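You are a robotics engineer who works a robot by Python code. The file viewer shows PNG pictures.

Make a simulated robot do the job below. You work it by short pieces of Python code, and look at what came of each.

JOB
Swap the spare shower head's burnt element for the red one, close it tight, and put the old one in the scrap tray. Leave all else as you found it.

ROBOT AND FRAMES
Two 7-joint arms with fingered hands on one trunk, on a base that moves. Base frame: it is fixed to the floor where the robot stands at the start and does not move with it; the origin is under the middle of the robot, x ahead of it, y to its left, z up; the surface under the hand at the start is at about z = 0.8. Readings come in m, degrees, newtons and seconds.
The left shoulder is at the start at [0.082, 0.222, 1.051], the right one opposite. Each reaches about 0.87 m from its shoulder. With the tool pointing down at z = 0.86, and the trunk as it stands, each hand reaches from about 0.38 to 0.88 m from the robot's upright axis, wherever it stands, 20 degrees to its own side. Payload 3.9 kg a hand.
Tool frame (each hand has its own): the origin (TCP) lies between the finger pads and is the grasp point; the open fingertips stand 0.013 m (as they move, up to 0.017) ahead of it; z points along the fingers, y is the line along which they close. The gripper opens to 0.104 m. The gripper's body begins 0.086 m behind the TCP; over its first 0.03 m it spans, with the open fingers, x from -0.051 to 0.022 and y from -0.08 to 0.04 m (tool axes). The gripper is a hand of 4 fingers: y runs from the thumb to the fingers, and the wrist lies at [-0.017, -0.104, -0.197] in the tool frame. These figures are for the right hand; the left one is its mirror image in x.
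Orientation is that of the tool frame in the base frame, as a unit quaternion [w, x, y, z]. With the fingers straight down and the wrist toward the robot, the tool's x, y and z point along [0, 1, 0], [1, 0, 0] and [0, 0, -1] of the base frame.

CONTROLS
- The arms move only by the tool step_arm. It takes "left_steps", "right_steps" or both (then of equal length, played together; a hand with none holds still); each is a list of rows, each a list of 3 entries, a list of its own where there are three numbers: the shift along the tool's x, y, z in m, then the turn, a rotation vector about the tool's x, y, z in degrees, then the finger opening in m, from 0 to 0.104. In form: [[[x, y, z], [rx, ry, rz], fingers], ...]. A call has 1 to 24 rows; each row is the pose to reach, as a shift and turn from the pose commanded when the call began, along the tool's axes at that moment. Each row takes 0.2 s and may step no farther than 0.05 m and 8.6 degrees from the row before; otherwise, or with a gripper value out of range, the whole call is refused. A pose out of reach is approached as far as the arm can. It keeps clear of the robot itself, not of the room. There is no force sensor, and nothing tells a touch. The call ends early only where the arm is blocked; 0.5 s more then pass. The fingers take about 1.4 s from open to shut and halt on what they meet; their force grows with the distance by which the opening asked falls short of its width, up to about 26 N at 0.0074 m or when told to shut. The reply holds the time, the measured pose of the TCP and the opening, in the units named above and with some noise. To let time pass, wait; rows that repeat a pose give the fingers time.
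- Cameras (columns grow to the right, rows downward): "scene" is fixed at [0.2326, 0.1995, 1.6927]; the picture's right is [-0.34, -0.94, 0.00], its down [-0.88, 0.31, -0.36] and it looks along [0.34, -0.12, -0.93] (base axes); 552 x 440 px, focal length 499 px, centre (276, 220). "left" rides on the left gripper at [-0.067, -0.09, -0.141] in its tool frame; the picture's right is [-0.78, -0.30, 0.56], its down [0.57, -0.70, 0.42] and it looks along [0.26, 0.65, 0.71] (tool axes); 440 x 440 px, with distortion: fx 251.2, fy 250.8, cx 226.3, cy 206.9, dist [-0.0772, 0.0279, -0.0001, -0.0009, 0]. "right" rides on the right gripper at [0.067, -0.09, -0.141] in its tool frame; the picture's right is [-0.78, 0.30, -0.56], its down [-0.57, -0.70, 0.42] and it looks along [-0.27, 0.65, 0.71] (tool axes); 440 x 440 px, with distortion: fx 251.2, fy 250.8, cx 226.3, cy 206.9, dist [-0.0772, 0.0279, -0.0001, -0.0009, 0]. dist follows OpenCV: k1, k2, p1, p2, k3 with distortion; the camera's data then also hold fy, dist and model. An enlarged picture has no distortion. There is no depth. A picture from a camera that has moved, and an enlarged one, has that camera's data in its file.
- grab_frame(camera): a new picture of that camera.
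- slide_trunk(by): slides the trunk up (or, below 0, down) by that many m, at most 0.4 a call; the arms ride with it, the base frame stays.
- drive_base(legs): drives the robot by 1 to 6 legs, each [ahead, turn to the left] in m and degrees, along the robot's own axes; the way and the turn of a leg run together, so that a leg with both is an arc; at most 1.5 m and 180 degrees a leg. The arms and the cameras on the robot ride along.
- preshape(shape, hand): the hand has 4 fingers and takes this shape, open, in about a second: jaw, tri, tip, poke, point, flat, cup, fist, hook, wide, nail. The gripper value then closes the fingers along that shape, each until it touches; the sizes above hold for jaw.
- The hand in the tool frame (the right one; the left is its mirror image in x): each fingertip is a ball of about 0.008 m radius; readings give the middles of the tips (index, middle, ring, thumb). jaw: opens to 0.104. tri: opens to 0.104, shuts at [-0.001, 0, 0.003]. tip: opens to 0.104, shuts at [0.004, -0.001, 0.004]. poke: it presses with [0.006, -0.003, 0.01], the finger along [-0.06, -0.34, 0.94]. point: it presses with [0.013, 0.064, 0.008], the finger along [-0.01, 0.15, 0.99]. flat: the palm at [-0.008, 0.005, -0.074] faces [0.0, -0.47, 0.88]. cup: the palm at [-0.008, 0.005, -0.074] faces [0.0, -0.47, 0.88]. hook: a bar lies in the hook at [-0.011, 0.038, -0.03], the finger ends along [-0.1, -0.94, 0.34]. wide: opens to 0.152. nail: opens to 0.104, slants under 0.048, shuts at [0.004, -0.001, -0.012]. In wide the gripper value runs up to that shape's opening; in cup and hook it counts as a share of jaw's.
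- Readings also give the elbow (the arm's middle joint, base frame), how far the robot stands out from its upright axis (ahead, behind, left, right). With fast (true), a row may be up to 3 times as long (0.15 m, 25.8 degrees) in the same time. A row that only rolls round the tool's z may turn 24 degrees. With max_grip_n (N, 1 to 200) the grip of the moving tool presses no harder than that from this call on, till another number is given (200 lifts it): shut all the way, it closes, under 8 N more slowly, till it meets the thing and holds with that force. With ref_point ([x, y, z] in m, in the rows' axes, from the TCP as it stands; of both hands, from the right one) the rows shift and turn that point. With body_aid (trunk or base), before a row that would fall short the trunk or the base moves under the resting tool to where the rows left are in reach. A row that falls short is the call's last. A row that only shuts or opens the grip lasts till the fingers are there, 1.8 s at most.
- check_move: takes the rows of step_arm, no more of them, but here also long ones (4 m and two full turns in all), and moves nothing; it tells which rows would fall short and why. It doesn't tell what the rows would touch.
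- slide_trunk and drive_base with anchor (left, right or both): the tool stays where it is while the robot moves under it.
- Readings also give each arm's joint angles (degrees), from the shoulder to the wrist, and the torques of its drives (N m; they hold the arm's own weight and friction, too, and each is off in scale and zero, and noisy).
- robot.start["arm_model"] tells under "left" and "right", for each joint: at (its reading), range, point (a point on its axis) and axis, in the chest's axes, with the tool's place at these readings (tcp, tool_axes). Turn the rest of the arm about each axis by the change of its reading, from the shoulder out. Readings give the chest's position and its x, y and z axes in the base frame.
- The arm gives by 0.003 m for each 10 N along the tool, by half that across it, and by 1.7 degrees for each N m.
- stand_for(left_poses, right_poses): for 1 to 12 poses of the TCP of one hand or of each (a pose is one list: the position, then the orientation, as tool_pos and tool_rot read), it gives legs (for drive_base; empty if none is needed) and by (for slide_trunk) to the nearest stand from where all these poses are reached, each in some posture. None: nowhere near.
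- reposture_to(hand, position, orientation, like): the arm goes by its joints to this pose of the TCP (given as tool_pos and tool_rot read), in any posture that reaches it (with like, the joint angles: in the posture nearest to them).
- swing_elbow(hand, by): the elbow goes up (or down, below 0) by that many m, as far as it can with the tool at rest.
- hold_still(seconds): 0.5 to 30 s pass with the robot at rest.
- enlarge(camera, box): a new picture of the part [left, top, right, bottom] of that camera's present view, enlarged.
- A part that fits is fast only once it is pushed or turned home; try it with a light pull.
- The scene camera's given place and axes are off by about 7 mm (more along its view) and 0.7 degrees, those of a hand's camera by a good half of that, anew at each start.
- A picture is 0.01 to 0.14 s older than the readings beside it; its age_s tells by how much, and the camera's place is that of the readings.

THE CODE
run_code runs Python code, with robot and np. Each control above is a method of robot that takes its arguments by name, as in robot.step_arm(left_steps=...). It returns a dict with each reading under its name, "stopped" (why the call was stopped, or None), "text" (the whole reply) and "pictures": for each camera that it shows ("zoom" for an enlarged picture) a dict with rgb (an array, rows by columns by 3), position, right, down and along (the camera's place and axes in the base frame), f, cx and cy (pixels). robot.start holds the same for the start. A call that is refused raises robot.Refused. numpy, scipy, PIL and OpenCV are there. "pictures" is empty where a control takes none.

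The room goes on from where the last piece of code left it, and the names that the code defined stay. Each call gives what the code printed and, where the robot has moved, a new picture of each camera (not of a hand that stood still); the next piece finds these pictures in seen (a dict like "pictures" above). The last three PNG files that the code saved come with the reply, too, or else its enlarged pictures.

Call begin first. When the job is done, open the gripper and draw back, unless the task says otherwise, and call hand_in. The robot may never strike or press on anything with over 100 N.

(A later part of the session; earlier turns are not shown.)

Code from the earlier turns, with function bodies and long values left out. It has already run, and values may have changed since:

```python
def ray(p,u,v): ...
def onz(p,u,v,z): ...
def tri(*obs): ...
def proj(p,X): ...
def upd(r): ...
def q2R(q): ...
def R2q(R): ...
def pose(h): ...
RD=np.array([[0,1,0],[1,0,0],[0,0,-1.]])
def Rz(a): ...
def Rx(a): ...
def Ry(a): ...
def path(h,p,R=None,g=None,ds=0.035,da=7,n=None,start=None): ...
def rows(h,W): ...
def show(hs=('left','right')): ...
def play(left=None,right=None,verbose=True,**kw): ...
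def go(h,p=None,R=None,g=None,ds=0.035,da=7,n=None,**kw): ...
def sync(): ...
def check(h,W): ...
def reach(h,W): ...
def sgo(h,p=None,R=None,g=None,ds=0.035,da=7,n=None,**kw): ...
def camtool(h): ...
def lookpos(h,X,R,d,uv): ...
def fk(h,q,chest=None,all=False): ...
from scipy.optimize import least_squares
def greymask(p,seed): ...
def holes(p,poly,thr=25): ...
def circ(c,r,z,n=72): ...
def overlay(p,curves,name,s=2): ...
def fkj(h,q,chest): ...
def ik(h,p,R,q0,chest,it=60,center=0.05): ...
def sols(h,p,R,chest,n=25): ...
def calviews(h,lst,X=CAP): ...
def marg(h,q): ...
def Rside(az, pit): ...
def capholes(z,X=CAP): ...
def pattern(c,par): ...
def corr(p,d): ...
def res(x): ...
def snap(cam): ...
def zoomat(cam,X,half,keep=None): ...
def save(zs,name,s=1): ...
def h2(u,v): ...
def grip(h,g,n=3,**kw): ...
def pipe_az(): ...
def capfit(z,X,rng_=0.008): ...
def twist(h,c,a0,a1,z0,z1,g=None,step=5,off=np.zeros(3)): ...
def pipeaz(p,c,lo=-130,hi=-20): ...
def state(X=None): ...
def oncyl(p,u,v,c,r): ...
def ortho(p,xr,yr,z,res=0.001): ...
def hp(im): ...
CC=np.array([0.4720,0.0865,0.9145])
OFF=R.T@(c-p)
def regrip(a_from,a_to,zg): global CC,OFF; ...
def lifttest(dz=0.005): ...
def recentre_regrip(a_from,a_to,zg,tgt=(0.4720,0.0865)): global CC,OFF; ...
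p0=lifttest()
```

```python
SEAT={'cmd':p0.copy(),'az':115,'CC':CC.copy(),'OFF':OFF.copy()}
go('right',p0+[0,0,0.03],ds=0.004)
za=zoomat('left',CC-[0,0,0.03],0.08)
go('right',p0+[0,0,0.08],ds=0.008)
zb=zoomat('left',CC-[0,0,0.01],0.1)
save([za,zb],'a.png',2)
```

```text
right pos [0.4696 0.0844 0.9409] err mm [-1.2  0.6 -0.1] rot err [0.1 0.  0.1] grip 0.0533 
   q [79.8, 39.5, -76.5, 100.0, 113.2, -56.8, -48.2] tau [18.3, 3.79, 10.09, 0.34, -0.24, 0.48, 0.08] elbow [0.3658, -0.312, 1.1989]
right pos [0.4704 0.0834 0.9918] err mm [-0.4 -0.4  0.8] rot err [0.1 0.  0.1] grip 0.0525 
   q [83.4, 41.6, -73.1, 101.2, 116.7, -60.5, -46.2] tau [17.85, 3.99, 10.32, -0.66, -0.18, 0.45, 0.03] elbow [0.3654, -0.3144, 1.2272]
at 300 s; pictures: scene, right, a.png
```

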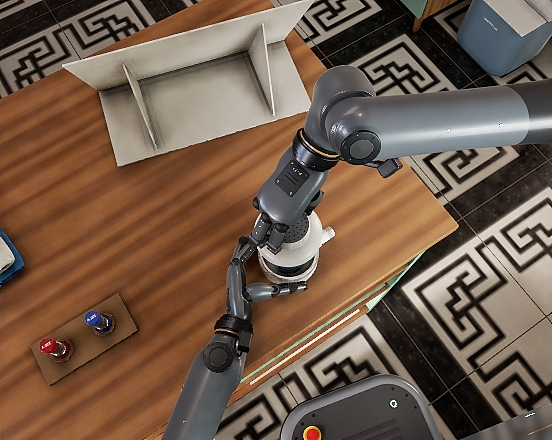

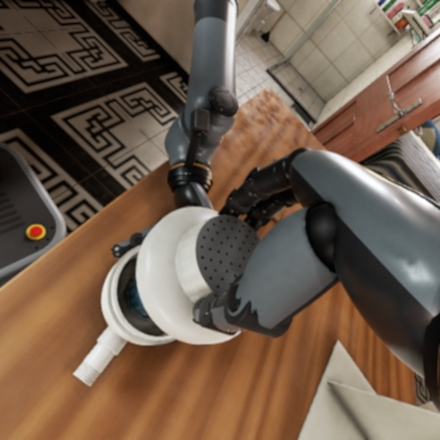

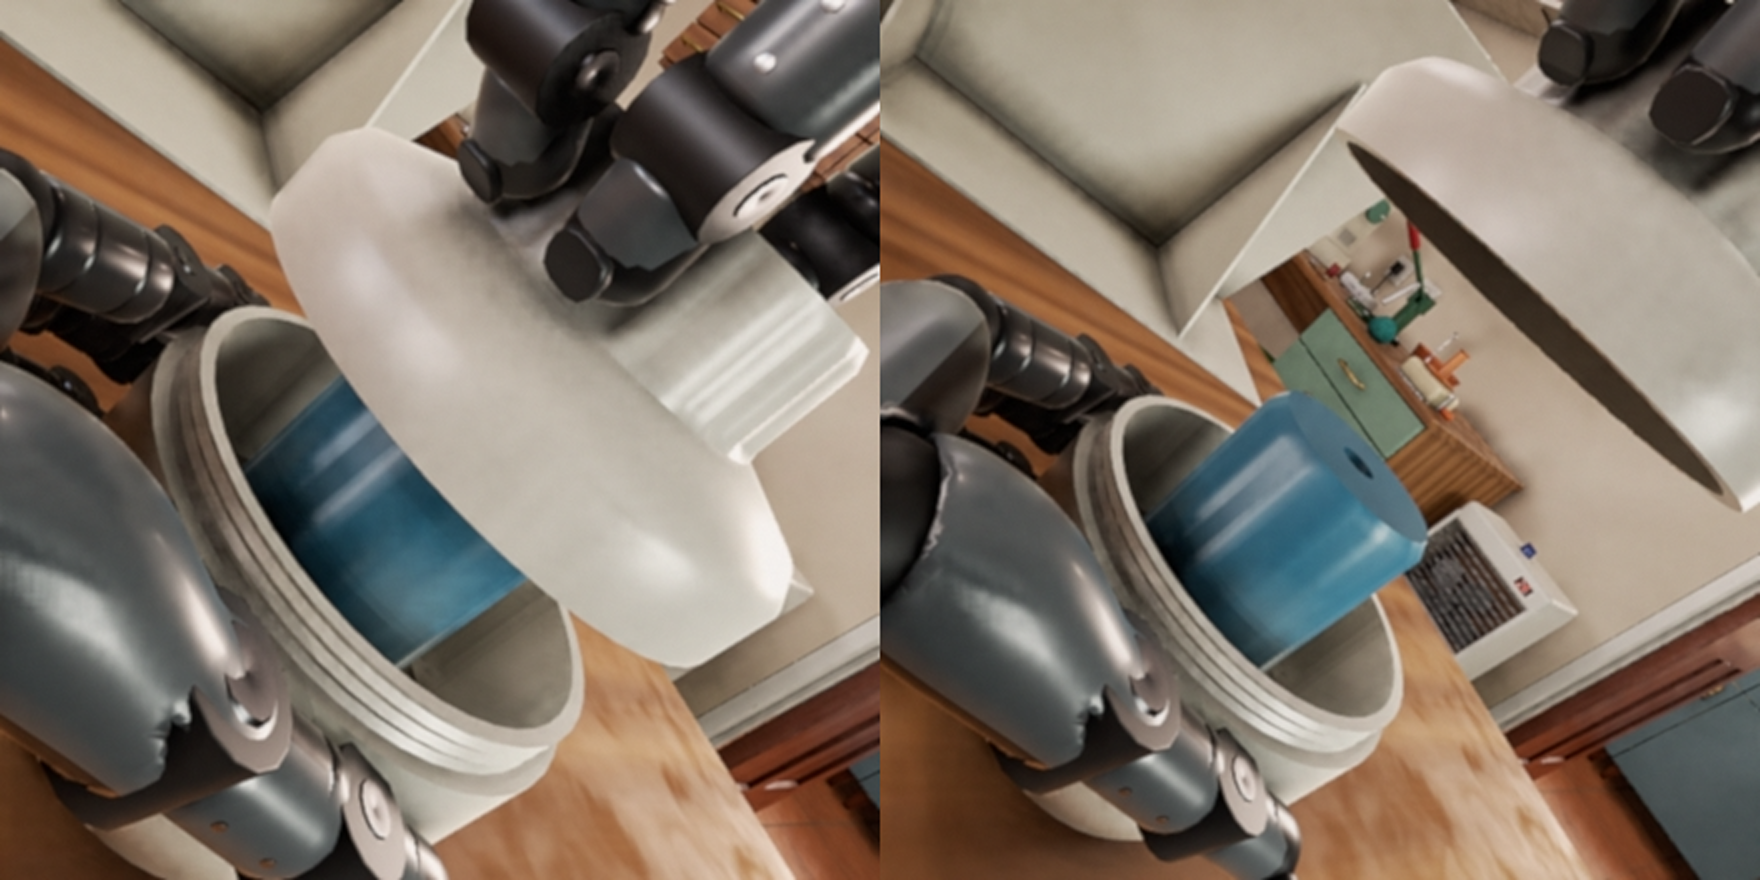

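```python
PARK=np.array([0.625,-0.02])
sgo('right',[PARK[0],PARK[1],0.99],Rz(90)@RD,ds=0.02,da=4)
sgo('right',[PARK[0],PARK[1],0.86],ds=0.015)
c=capfit(zoomat('right',[PARK[0],PARK[1],0.867],0.05),np.array([PARK[0],PARK[1],0.867]));print(c)
save([zoomat('scene',[CC[0],CC[1],0.87],0.08),zoomat('left',[PARK[0],PARK[1],0.83],0.1)],'a.png',2)
```

```text
right pos [ 0.6245 -0.0192  0.9896] err mm [-0.5  0.8 -0.4] rot err [0.1 0.2 0.1] grip 0.0531 
   q [81.2, 44.8, -71.9, 79.0, 116.9, -61.6, -47.0] tau [21.24, 5.88, 9.46, -0.34, -0.32, 0.58, 0.09] elbow [0.3581, -0.3294, 1.2207]
right pos [ 0.6269 -0.0181  0.86  ] err mm [1.9 1.9 0. ] rot err [0.1 0.1 0.1] grip 0.0529 
   q [72.1, 36.6, -76.0, 70.0, 113.6, -53.8, -55.7] tau [20.57, 5.34, 8.86, 0.69, -0.22, 0.49, 0.09] elbow [0.361, -0.3087, 1.1602]
(array([ 0.6277, -0.0199,  0.867 ]), np.float64(18.9), array([ 0.6283, -0.0191,  0.8658]), 39)
at 304 s; pictures: scene, right, a.png
```

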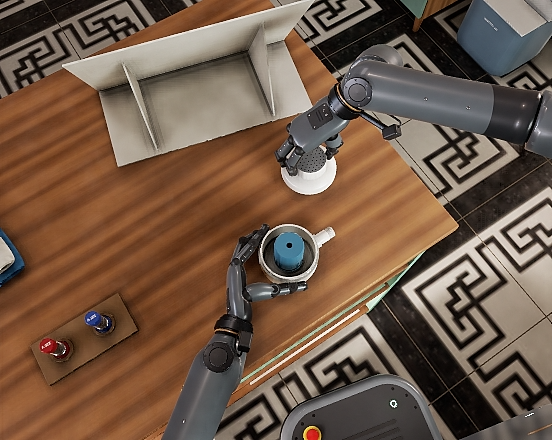

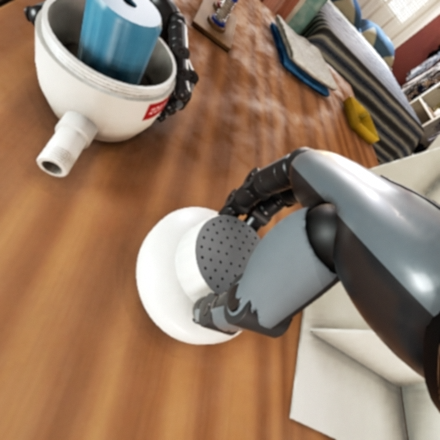

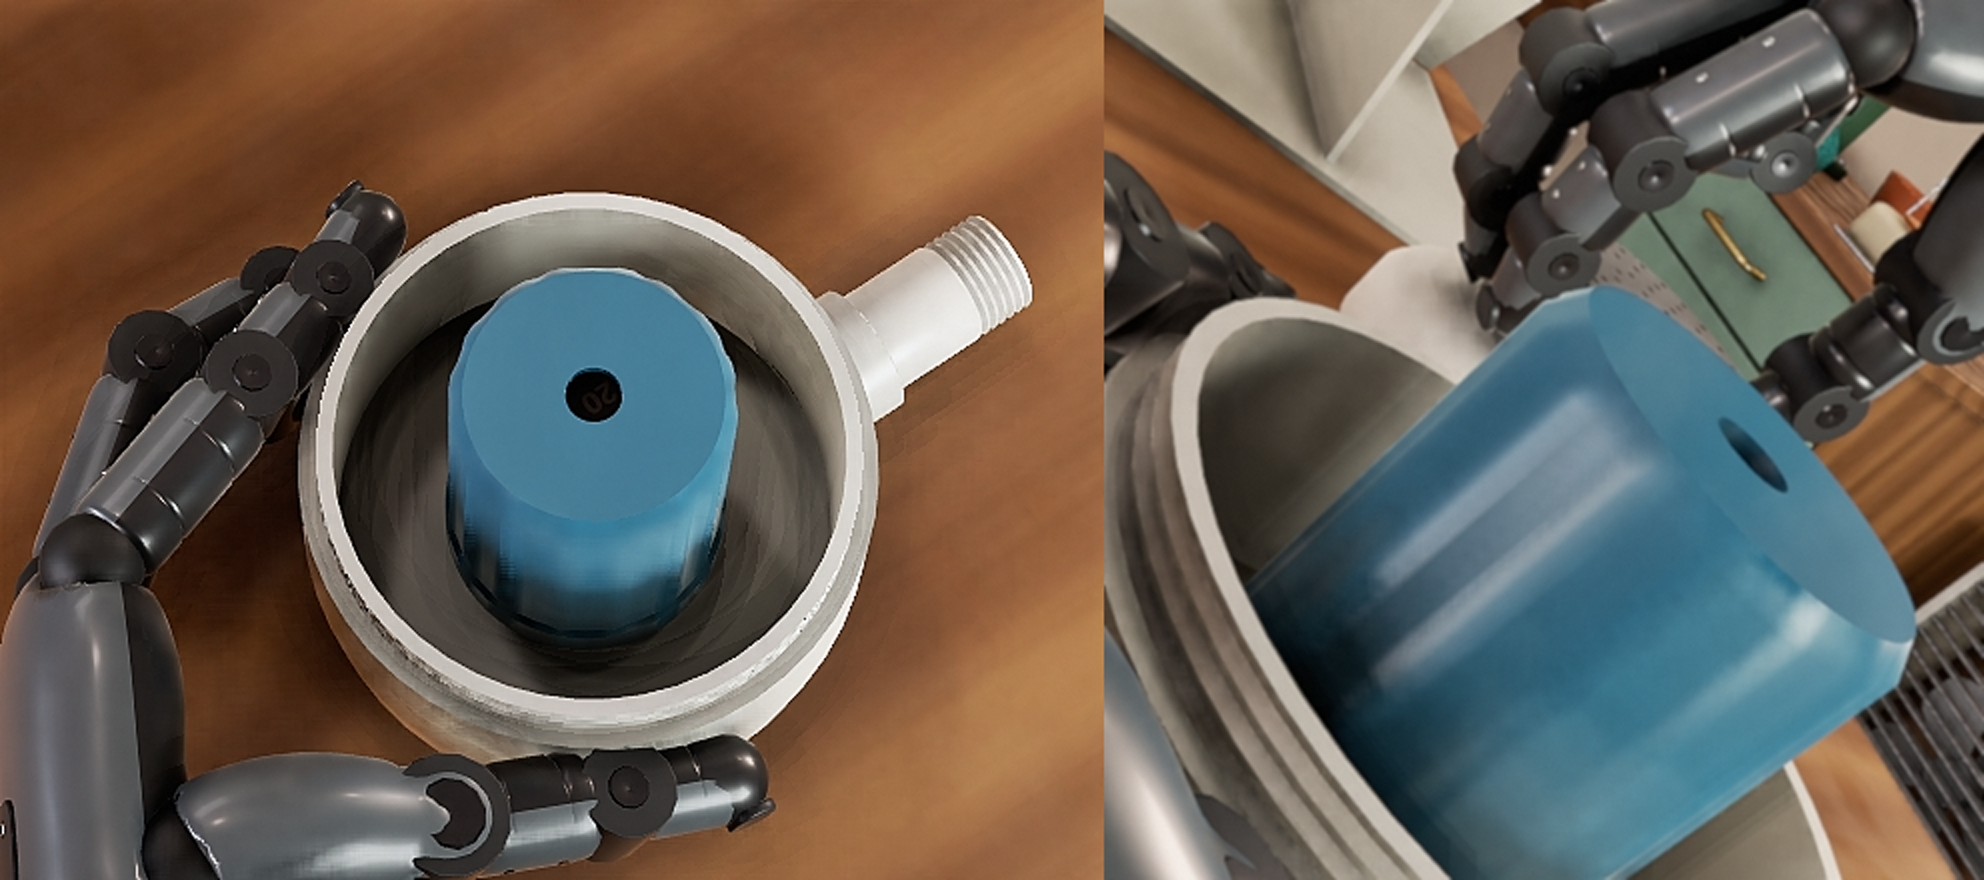

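```python
for z in (0.845,0.842,0.840,0.8385):
    go('right',[PARK[0],PARK[1],z],n=3)
    X=np.array([0.627,-0.02,z+0.006]);print(capfit(zoomat('right',X,0.05),X))
```

```text
right pos [ 0.6262 -0.0195  0.8457] err mm [1.2 0.5 0.7] rot err [0.1 0.1 0.1] grip 0.0526 
   q [70.9, 35.4, -76.0, 68.5, 113.1, -53.2, -56.9] tau [21.27, 5.2, 8.57, 0.71, -0.2, 0.48, 0.1] elbow [0.3605, -0.3057, 1.1494]
(array([ 0.6283, -0.0173,  0.851 ]), np.float64(18.2), array([ 0.6275, -0.0185,  0.8527]), 40)
right pos [ 0.6253 -0.0197  0.8423] err mm [0.3 0.3 0.3] rot err [0.  0.1 0.1] grip 0.0525 
   q [70.6, 35.5, -76.0, 68.7, 112.9, -53.0, -56.9] tau [20.7, 5.26, 8.64, 0.47, -0.15, 0.42, 0.05] elbow [0.3623, -0.3011, 1.1488]
(array([ 0.6269, -0.0185,  0.848 ]), np.float64(19.2), array([ 0.6258, -0.0198,  0.85  ]), 39)
right pos [ 0.6234 -0.0199  0.8397] err mm [-1.6  0.1 -0.3] rot err [0.  0.1 0.1] grip 0.0525 
   q [70.4, 35.2, -76.1, 68.5, 112.7, -52.8, -57.0] tau [20.83, 4.77, 8.74, 0.58, -0.16, 0.38, 0.04] elbow [0.359, -0.3053, 1.1471]
(array([ 0.6275, -0.0173,  0.846 ]), np.float64(19.1), array([ 0.6264, -0.0188,  0.8481]), 39)
right pos [ 0.6241 -0.0198  0.8397] err mm [-0.9  0.2  1.2] rot err [0.  0.1 0.1] grip 0.0528 
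   q [70.2, 35.3, -76.1, 68.5, 112.7, -52.8, -57.1] tau [20.85, 4.13, 8.38, 0.36, -0.14, 0.31, 0.05] elbow [0.3599, -0.3029, 1.1468]
(array([ 0.6268, -0.0193,  0.8445]), np.float64(19.0), array([ 0.6261, -0.0202,  0.8458]), 39)
at 309 s; pictures: scene, right, 542_zoom.png, 545_zoom.png, 548_zoom.png
```

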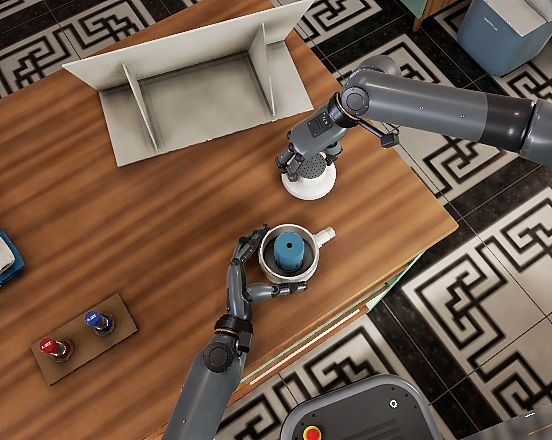

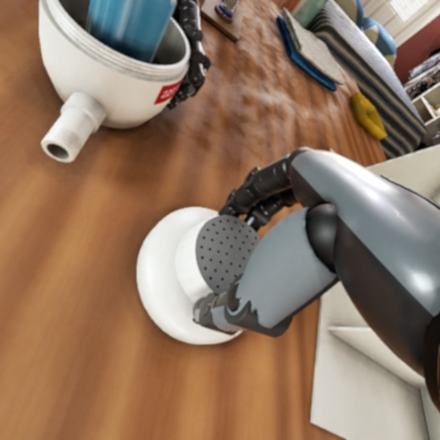

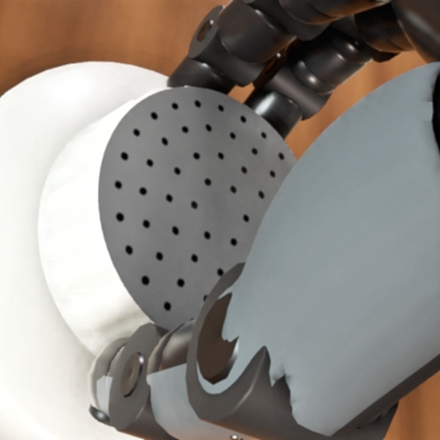

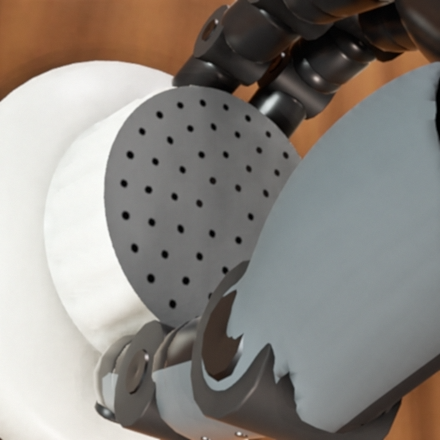

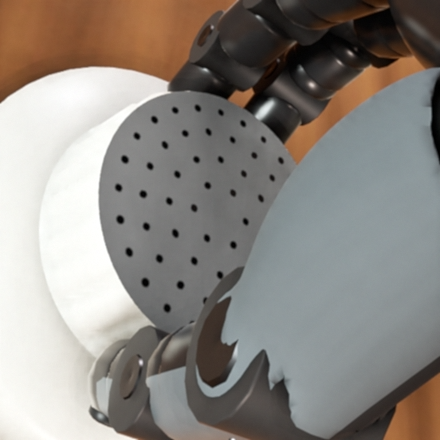

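```python
go('right',[PARK[0],PARK[1],0.837],n=3)
grip('right',0.066,n=3);grip('right',0.085,n=3)
sgo('right',[PARK[0],PARK[1],0.90],ds=0.012,verbose=False)
X=np.array([0.627,-0.02,0.846]);print(capfit(zoomat('right',X,0.05),X))
sgo('right',[PARK[0],PARK[1],0.98],ds=0.025,verbose=False)
B=np.array([0.472,0.084,0.88])
CV=[]
for az,pit,d,uv in [(90,0,0.22,(100,230)),(50,0,0.22,(110,310))]:
    R=Rz(az)@Ry(pit)@RD;p=lookpos('right',B,R,d,uv);print(p)
    sgo('right',p,R,verbose=False);upd(robot.hold_still(seconds=0.6))
    zoomat('right',B,0.065,CV)
zoomat('scene',B,0.06,CV);zoomat('left',B,0.065,CV)
save(CV[:2],'a.png',2);save(CV[2:],'b.png',2)
```

```text
right pos [ 0.6251 -0.0195  0.8398] err mm [0.1 0.5 2.8] rot err [-0.  -0.1  0.1] grip 0.0529 
   q [70.2, 35.0, -76.0, 68.0, 112.7, -52.9, -57.3] tau [19.27, 4.71, 7.91, 0.22, -0.22, 0.48, -0.04] elbow [0.3576, -0.3023, 1.1464]
right asked 0.066 width 0.0669 [[0.0106, 0.0412, 0.0043], [-0.0115, 0.0412, 0.0041], [-0.0304, -0.0065, -0.055], [0.0001, -0.0425, 0.0034]]
right asked 0.085 width 0.0851 [[0.0112, 0.0503, 0.0034], [-0.0111, 0.0497, 0.0032], [-0.0297, -0.0074, -0.0536], [-0.0004, -0.0507, 0.0031]]
(array([ 0.627 , -0.0183,  0.846 ]), np.float64(18.6), array([ 0.6265, -0.0189,  0.8473]), 60)
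[0.553  0.0882 0.9406]
[0.5336 0.0946 0.9526]
at 319 s; pictures: scene, right, a.png, b.png
```

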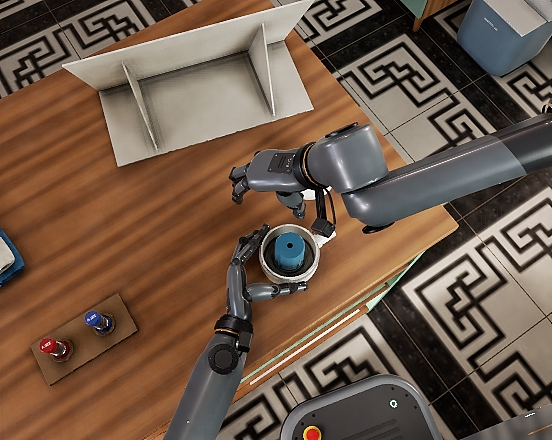

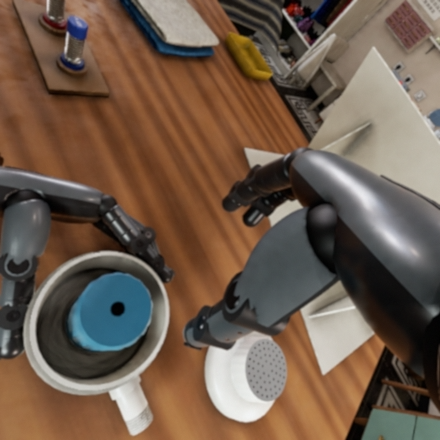

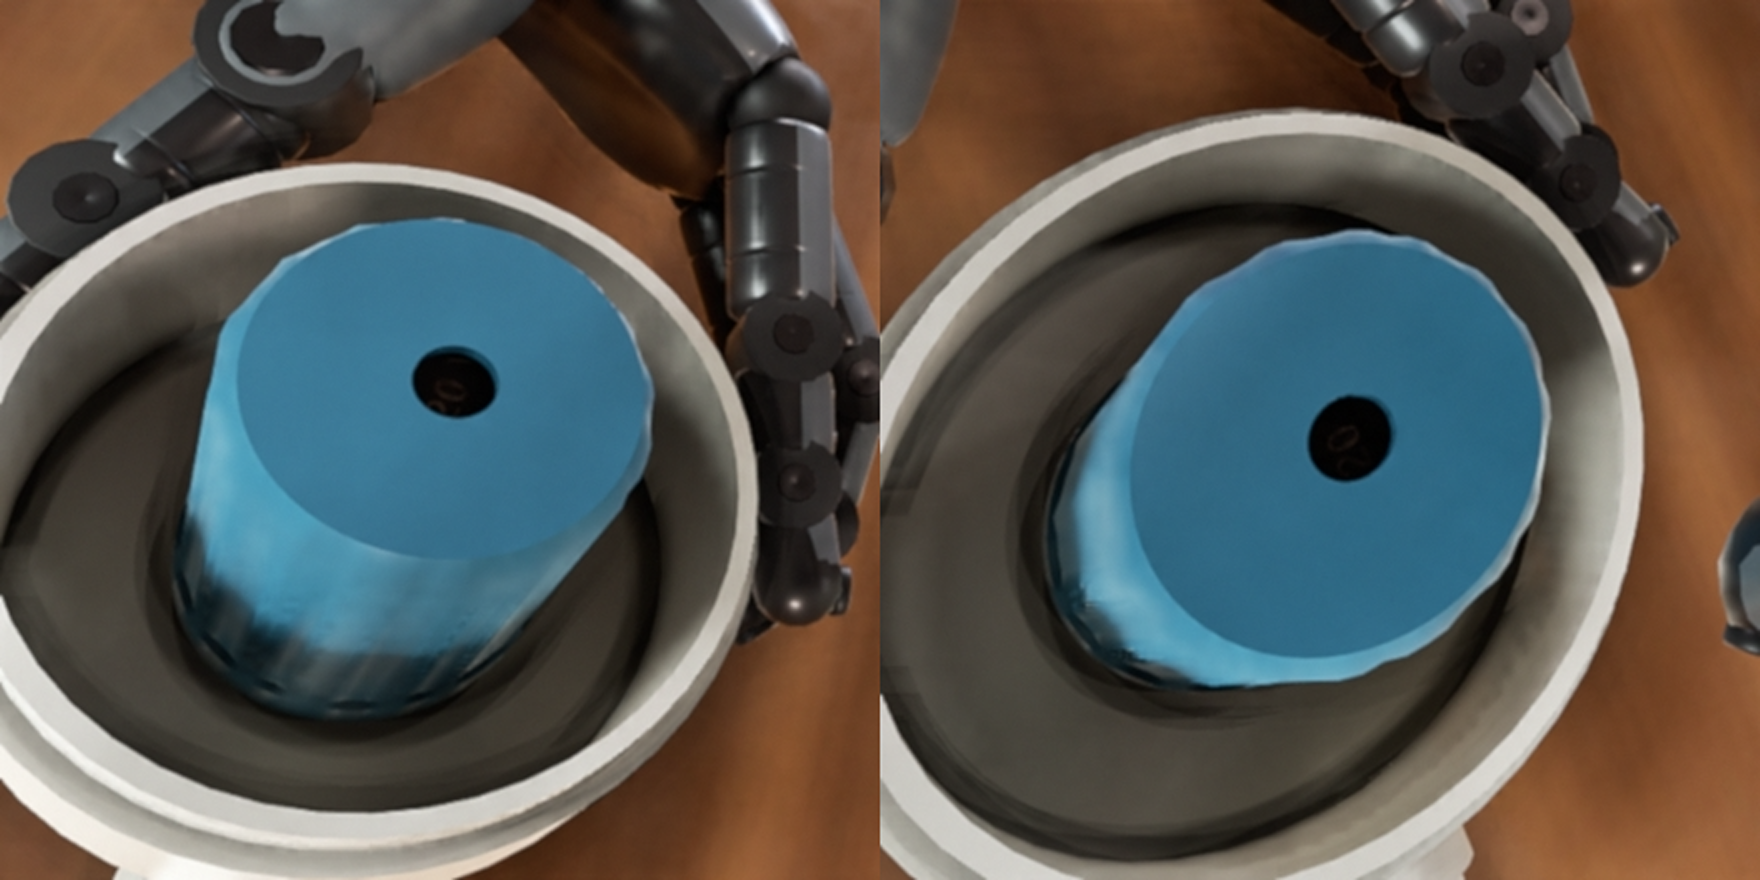

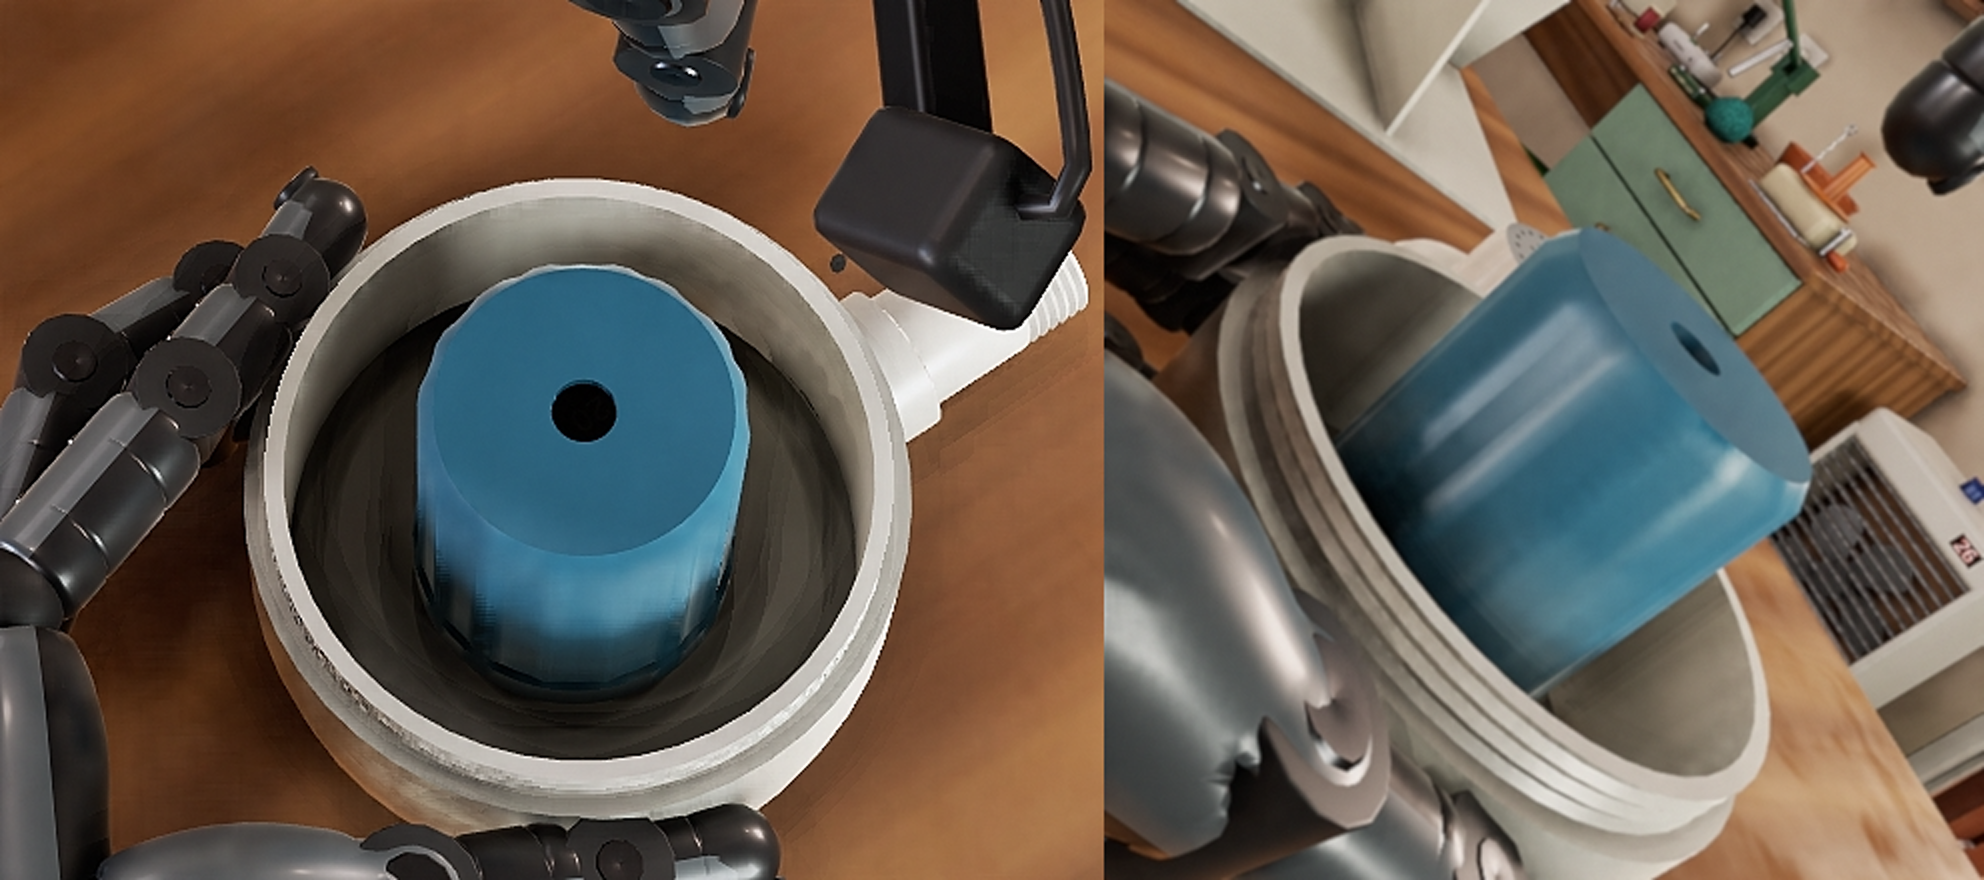

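```python
CAPP=np.array([0.6267,-0.0187,0.847])
CUP,e=tri((CV[0],*h2(455,382)),(CV[1],*h2(1351-880,438)),(CV[2],*h2(584,411)),(CV[3],*h2(1698-1104,348)));print(CUP,e)
def fitcirc(obs,x0):
    # obs: list of (pic,[(u,v),..]); horizontal circle (cx,cy,z,r)
    def f(x):
        out=[]
        for p,pts in obs:
            uv=proj(p,circ(x,x[3],x[2],720));D=np.linalg.norm(uv[None]-np.array(pts,float)[:,None],axis=2).min(1)
            out+=list(D*np.linalg.norm(x[:3]-p['position'])/p['f']*1000)
        return np.array(out)
    s=least_squares(f,x0,x_scale=0.001,diff_step=1e-4);return s.x,s.fun.round(1)
def H2(l,off=0): return [h2(u-off,v) for u,v in l]
rim_in=[(CV[0],H2([(360,181),(738,480),(350,812),(100,735),(100,252),(600,245)])),(CV[1],H2([(1320,131),(1621,450),(1000,222),(1500,752)],880)),(CV[2],H2([(580,196),(284,480),(580,760),(875,480)])),(CV[3],H2([(1297,300),(1350,250),(1690,777),(1748,700),(1450,630)],1104))]
RIM,e=fitcirc(rim_in,np.array([0.472,0.084,0.876,0.045]));print(RIM,e)
cv_=[circ(CUP,0.0235,CUP[2]),circ(CUP,0.0258,CUP[2]-0.004),circ(RIM,RIM[3],RIM[2]),circ(RIM,0.026,0.84),circ(RIM,RIM[3],0.835)]
save([overlay(z,cv_,'a.png') for z in CV[:2]],'a.png');save([overlay(z,cv_,'b.png') for z in CV[2:]],'b.png')
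```

```text
[0.4685 0.0806 0.9059] [0.0015, 0.0008, 0.0009, 0.0009]
[0.4682 0.0809 0.8747 0.0466] [2.2 0.1 1.4 1.5 0.3 0.7 0.3 1.3 4.8 0.4 0.6 0.4 0.1 0.3 0.7 0.5 2.  0.8 1.1]
at 319 s; pictures: a.png, b.png
```

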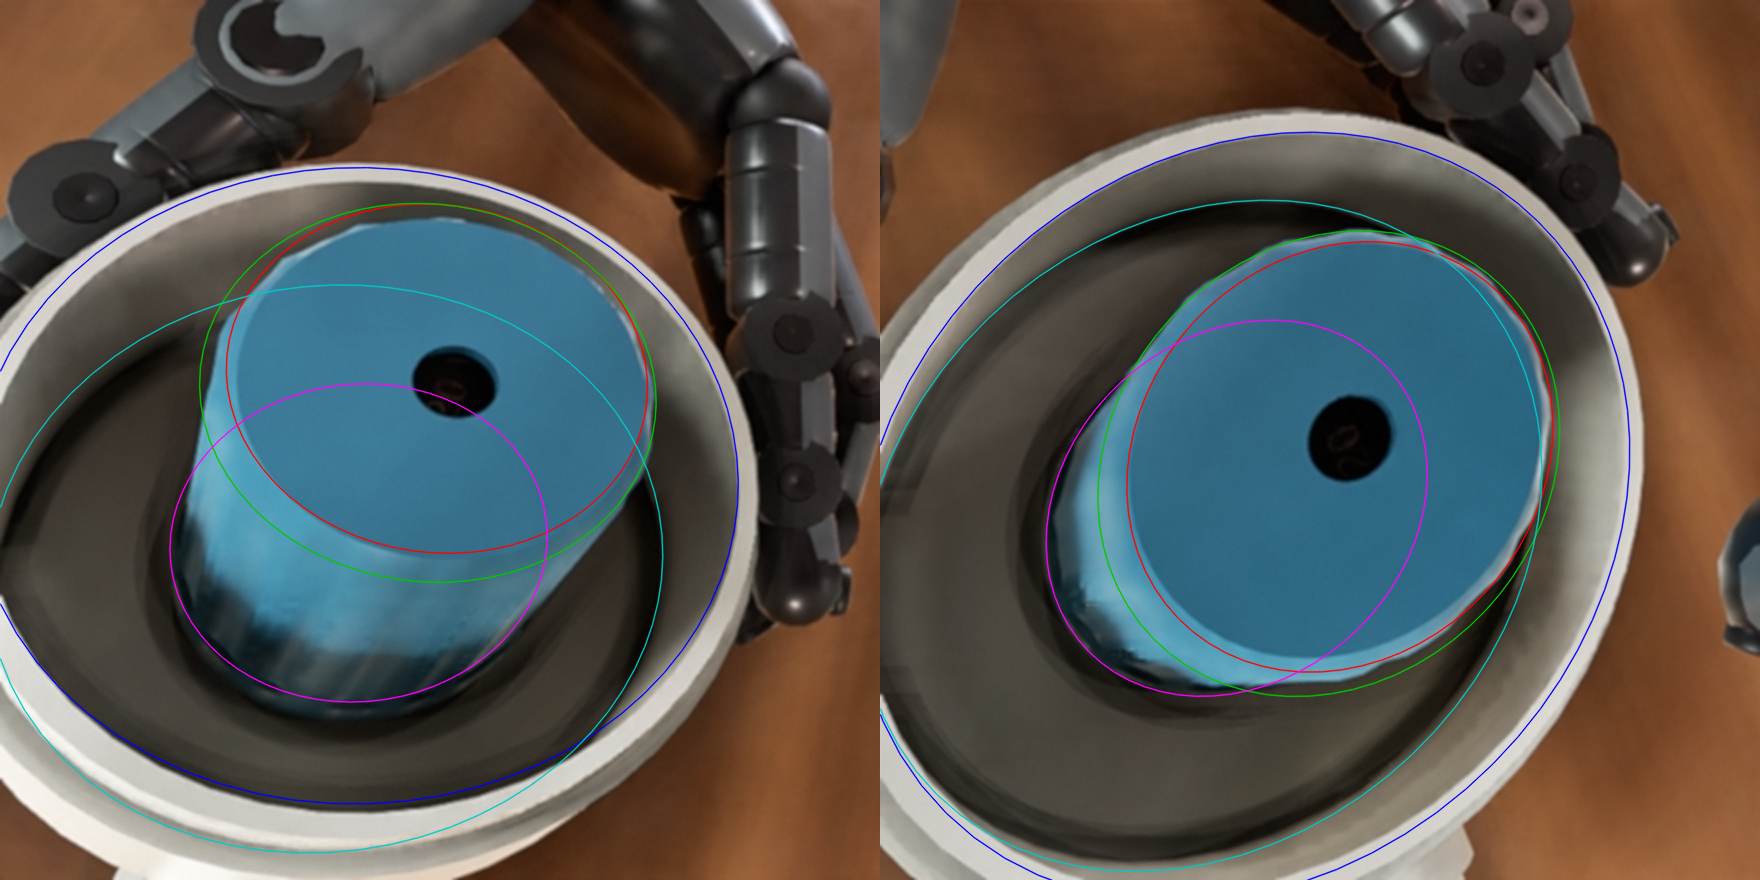

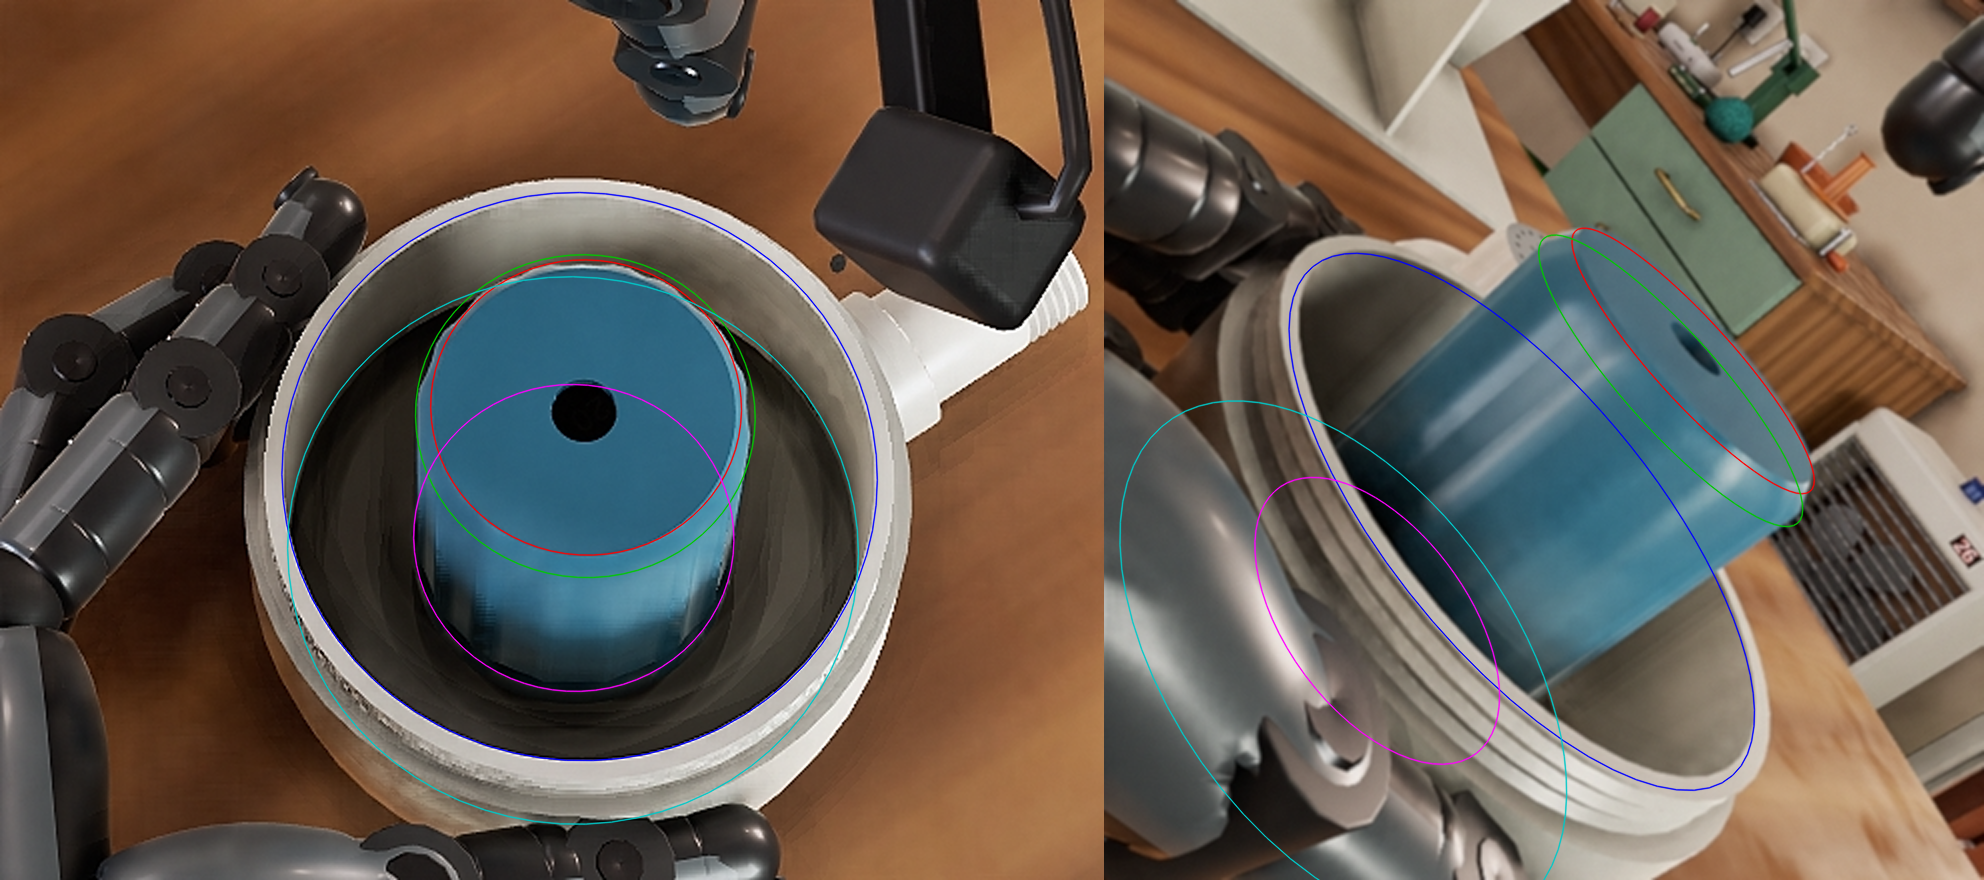

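```python
CUP=np.array([0.4683,0.0808,0.906])
sgo('right',[CUP[0],CUP[1],0.955],Rz(90)@RD,g=0.074,verbose=False)
sgo('right',[CUP[0],CUP[1],0.896],ds=0.008)
for g in (0.058,0.05,0.035): grip('right',g)
show()
za=zoomat('left',CUP-[0,0,0.02],0.07)
go('right',[CUP[0],CUP[1],0.902],n=6);show(['left'])
zb=zoomat('left',CUP-[0,0,0.02],0.07)
save([za,zb],'a.png',2)
```

```text
right pos [0.4669 0.0816 0.895 ] err mm [-1.4  0.8 -1. ] rot err [-0.  -0.1 -0.1] grip 0.0752 
   q [86.1, 44.2, -95.2, 111.0, 92.9, -30.8, -10.9] tau [17.12, 4.56, 9.12, -0.18, -0.71, 0.79, 0.1] elbow [0.3606, -0.3241, 1.2291]
right asked 0.058 width 0.0592 [[0.0097, 0.0366, 0.0044], [-0.011, 0.0376, 0.0042], [-0.0301, -0.0065, -0.0538], [-0.0002, -0.0368, 0.003]]
right asked 0.05 width 0.0498 [[0.0103, 0.033, 0.0033], [-0.0117, 0.0318, 0.0044], [-0.0301, -0.0065, -0.0538], [-0.0001, -0.0335, 0.0034]]
right asked 0.035 width 0.0394 [[0.0089, 0.0298, 0.0034], [-0.0112, 0.0291, 0.0034], [-0.0307, -0.006, -0.0624], [0.0, -0.0294, 0.0034]]
left pos [0.4687 0.0947 0.8482] err mm [ 0.7 -0.6  1.7] rot err [-0.4  0.   0.2] grip 0.1007 
   q [-8.7, 53.1, -31.5, 120.0, 121.1, 3.1, 0.0] tau [5.04, 4.85, 5.15, 6.46, -0.31, -0.14, 0.01] elbow [0.0531, 0.4461, 1.0127]
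right pos [0.4671 0.0812 0.8951] err mm [-1.2  0.4 -0.9] rot err [-0.  -0.2 -0.1] grip 0.0394 
   q [86.1, 44.3, -95.3, 111.0, 92.9, -30.8, -10.8] tau [17.55, 3.54, 9.8, -0.61, -0.73, 0.92, -0.01] elbow [0.3606, -0.3241, 1.2291]
right pos [0.4677 0.0805 0.8987] err mm [-0.6 -0.3 -3.3] rot err [-0.1 -0.2 -0.1] grip 0.0408 
   q [86.5, 44.6, -95.1, 111.6, 92.8, -31.2, -10.2] tau [19.9, 4.28, 12.63, 0.47, -0.78, 1.67, 0.18] elbow [0.36, -0.3237, 1.2342]
left pos [0.47   0.0947 0.8493] err mm [ 2.  -0.6  2.8] rot err [-0.3 -0.1  0.2] grip 0.1007 
   q [-8.7, 53.1, -31.4, 120.2, 121.1, 3.1, -0.1] tau [3.72, 5.19, 4.72, 5.56, -0.39, -0.12, -0.1] elbow [0.0531, 0.4461, 1.0127]
at 329 s; pictures: scene, right, a.png
```

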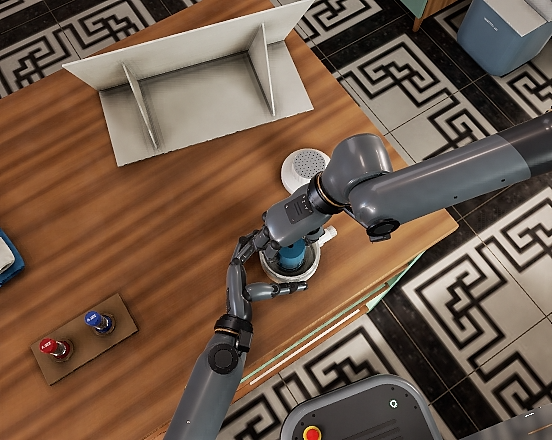

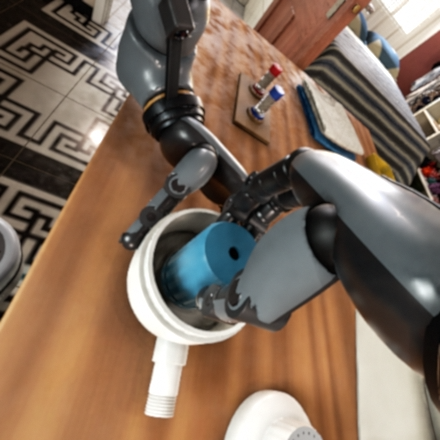

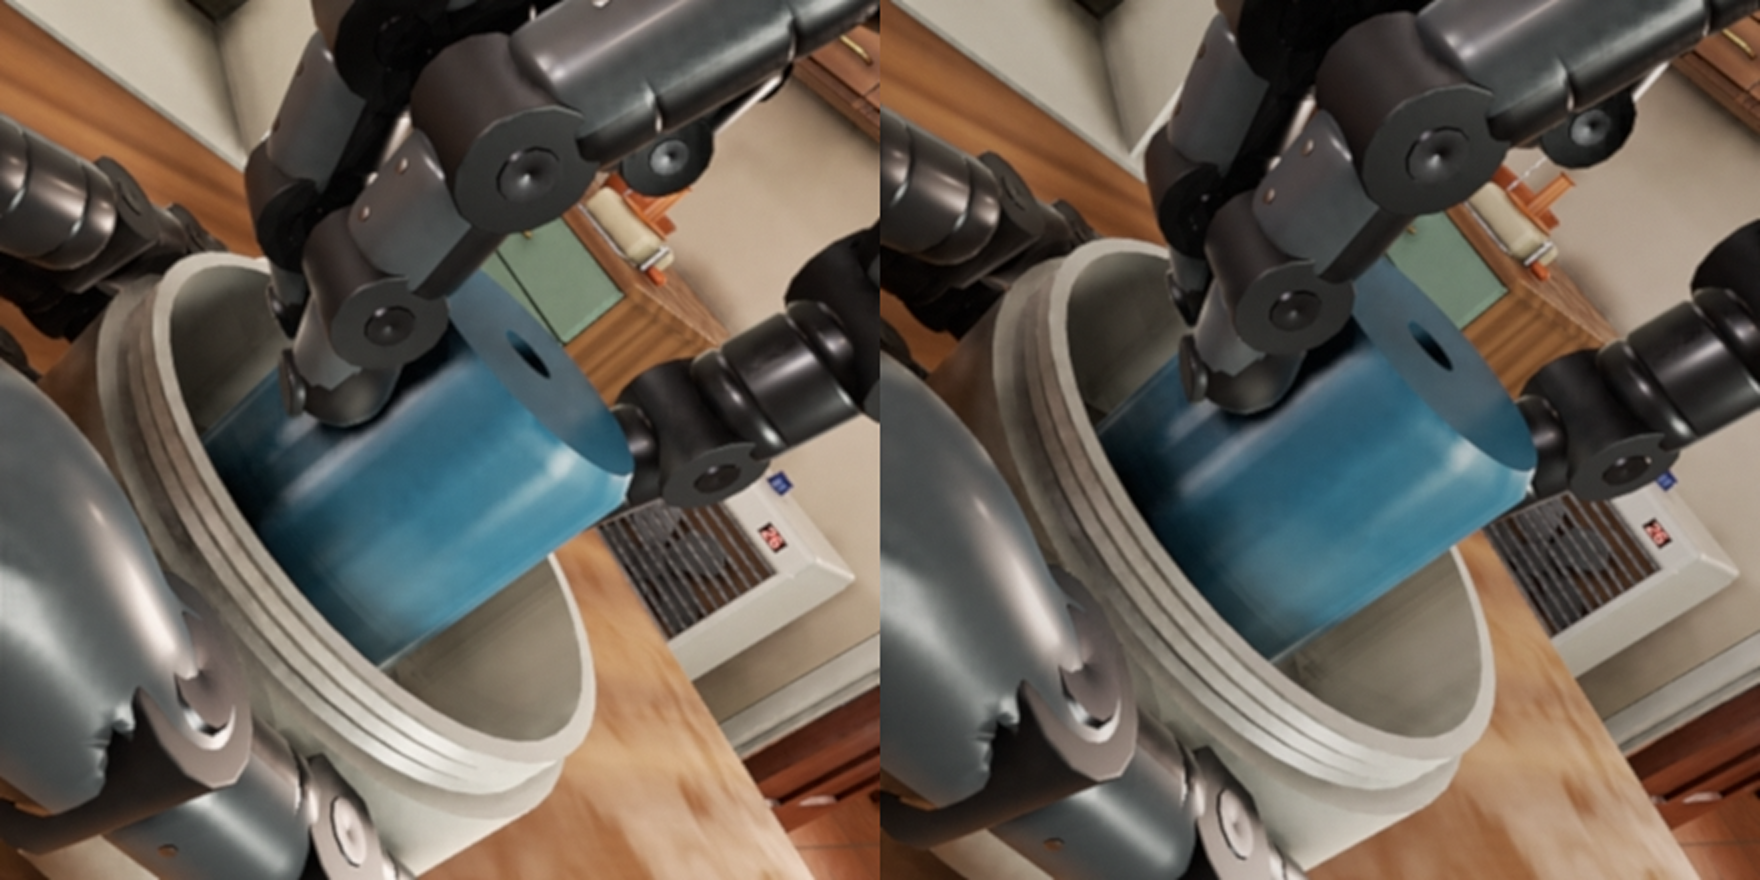

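```python
go('right',[CUP[0],CUP[1],0.8955],n=4,verbose=False)
grip('left',0.135,n=5)
CUP[:2]=[0.4715,0.0875]
go('right',[CUP[0],CUP[1],0.8962],n=4,verbose=False)
go('right',[CUP[0],CUP[1],0.895],n=2)
for g in (0.12,0.11,0.102,0.09): grip('left',g)
show()
print(pipeaz(snap('right'),CUP))
za=zoomat('left',CUP-[0,0,0.02],0.07);zc=zoomat('right',CUP-[0,0,0.04],0.07)
play(right=twist('right',CUP,90,105,0.895,0.8955,step=2));show(['left'])
print(pipeaz(snap('right'),CUP))
zb=zoomat('left',CUP-[0,0,0.02],0.07);zd_=zoomat('right',CUP-[0,0,0.04],0.07)
save([za,zb],'a.png',2);save([zc,zd_],'b.png',2)
```

```text
left asked 0.135 width 0.1355 [[-0.0133, 0.0738, -0.0065], [0.0107, 0.0751, -0.0054], [0.0359, 0.0749, -0.0098], [-0.0005, -0.0761, -0.0058]]
right pos [0.4719 0.0864 0.8951] err mm [ 0.4 -1.1  0.1] rot err [ 0.1 -0.2 -0.1] grip 0.0406 
   q [85.9, 43.0, -94.6, 109.5, 93.2, -31.4, -11.0] tau [16.96, 3.6, 9.88, -0.72, -0.7, 0.9, 0.01] elbow [0.3646, -0.3185, 1.2271]
left asked 0.12 width 0.1216 [[-0.0131, 0.0667, -0.0011], [0.0113, 0.0675, -0.0004], [0.0354, 0.0667, -0.0043], [-0.0003, -0.0683, -0.0039]]
left asked 0.11 width 0.1122 [[-0.013, 0.0609, 0.0005], [0.0109, 0.0635, 0.0015], [0.035, 0.0624, -0.001], [-0.0004, -0.0627, -0.001]]
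left asked 0.102 width 0.0965 [[-0.0134, 0.0616, 0.0015], [0.0104, 0.06, 0.0036], [0.0355, 0.0568, 0.0005], [-0.0002, -0.0602, 0.0016]]
left asked 0.09 width 0.0942 [[-0.0116, 0.0589, 0.0027], [0.0116, 0.0535, 0.0036], [0.0344, 0.0503, 0.0001], [-0.0002, -0.0602, 0.0016]]
left pos [0.4695 0.0956 0.849 ] err mm [1.5 0.3 2.5] rot err [-0.4  0.1  0.3] grip 0.0942 
   q [-8.7, 53.1, -31.2, 119.9, 121.2, 3.0, 0.2] tau [4.58, 4.2, 3.5, 8.08, -0.18, -1.15, -0.23] elbow [0.0554, 0.4486, 1.0143]
right pos [0.4697 0.0875 0.8961] err mm [-1.8  0.   1.1] rot err [-0.  -0.1 -0.1] grip 0.0406 
   q [85.9, 43.1, -94.6, 109.7, 93.2, -31.4, -11.0] tau [17.63, 4.05, 10.34, -1.11, -1.02, 1.37, 0.0] elbow [0.3646, -0.3185, 1.2271]
[(-77.5, np.float64(17.2)), (-77.2, np.float64(14.8))]
right pos [0.4697 0.0875 0.8962] err mm [-1.8  0.   0.7] rot err [-0.1 -0.  -1.4] grip 0.0402 
   q [82.1, 40.1, -87.3, 102.8, 107.6, -42.0, -36.4] tau [17.5, 2.18, 10.73, 0.05, -0.64, 1.05, -0.47] elbow [0.3677, -0.3089, 1.2115]
left pos [0.4692 0.0956 0.8486] err mm [1.2 0.3 2.1] rot err [-0.5 -0.1  1.2] grip 0.1012 
   q [-9.1, 52.9, -31.4, 120.2, 121.1, 4.2, -0.2] tau [5.4, 4.19, 3.23, 7.4, -0.3, -1.31, -0.19] elbow [0.0534, 0.4442, 1.0136]
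[(-75.6, np.float64(17.0)), (-75.6, np.float64(15.0))]
at 341 s; pictures: scene, right, a.png, b.png
```

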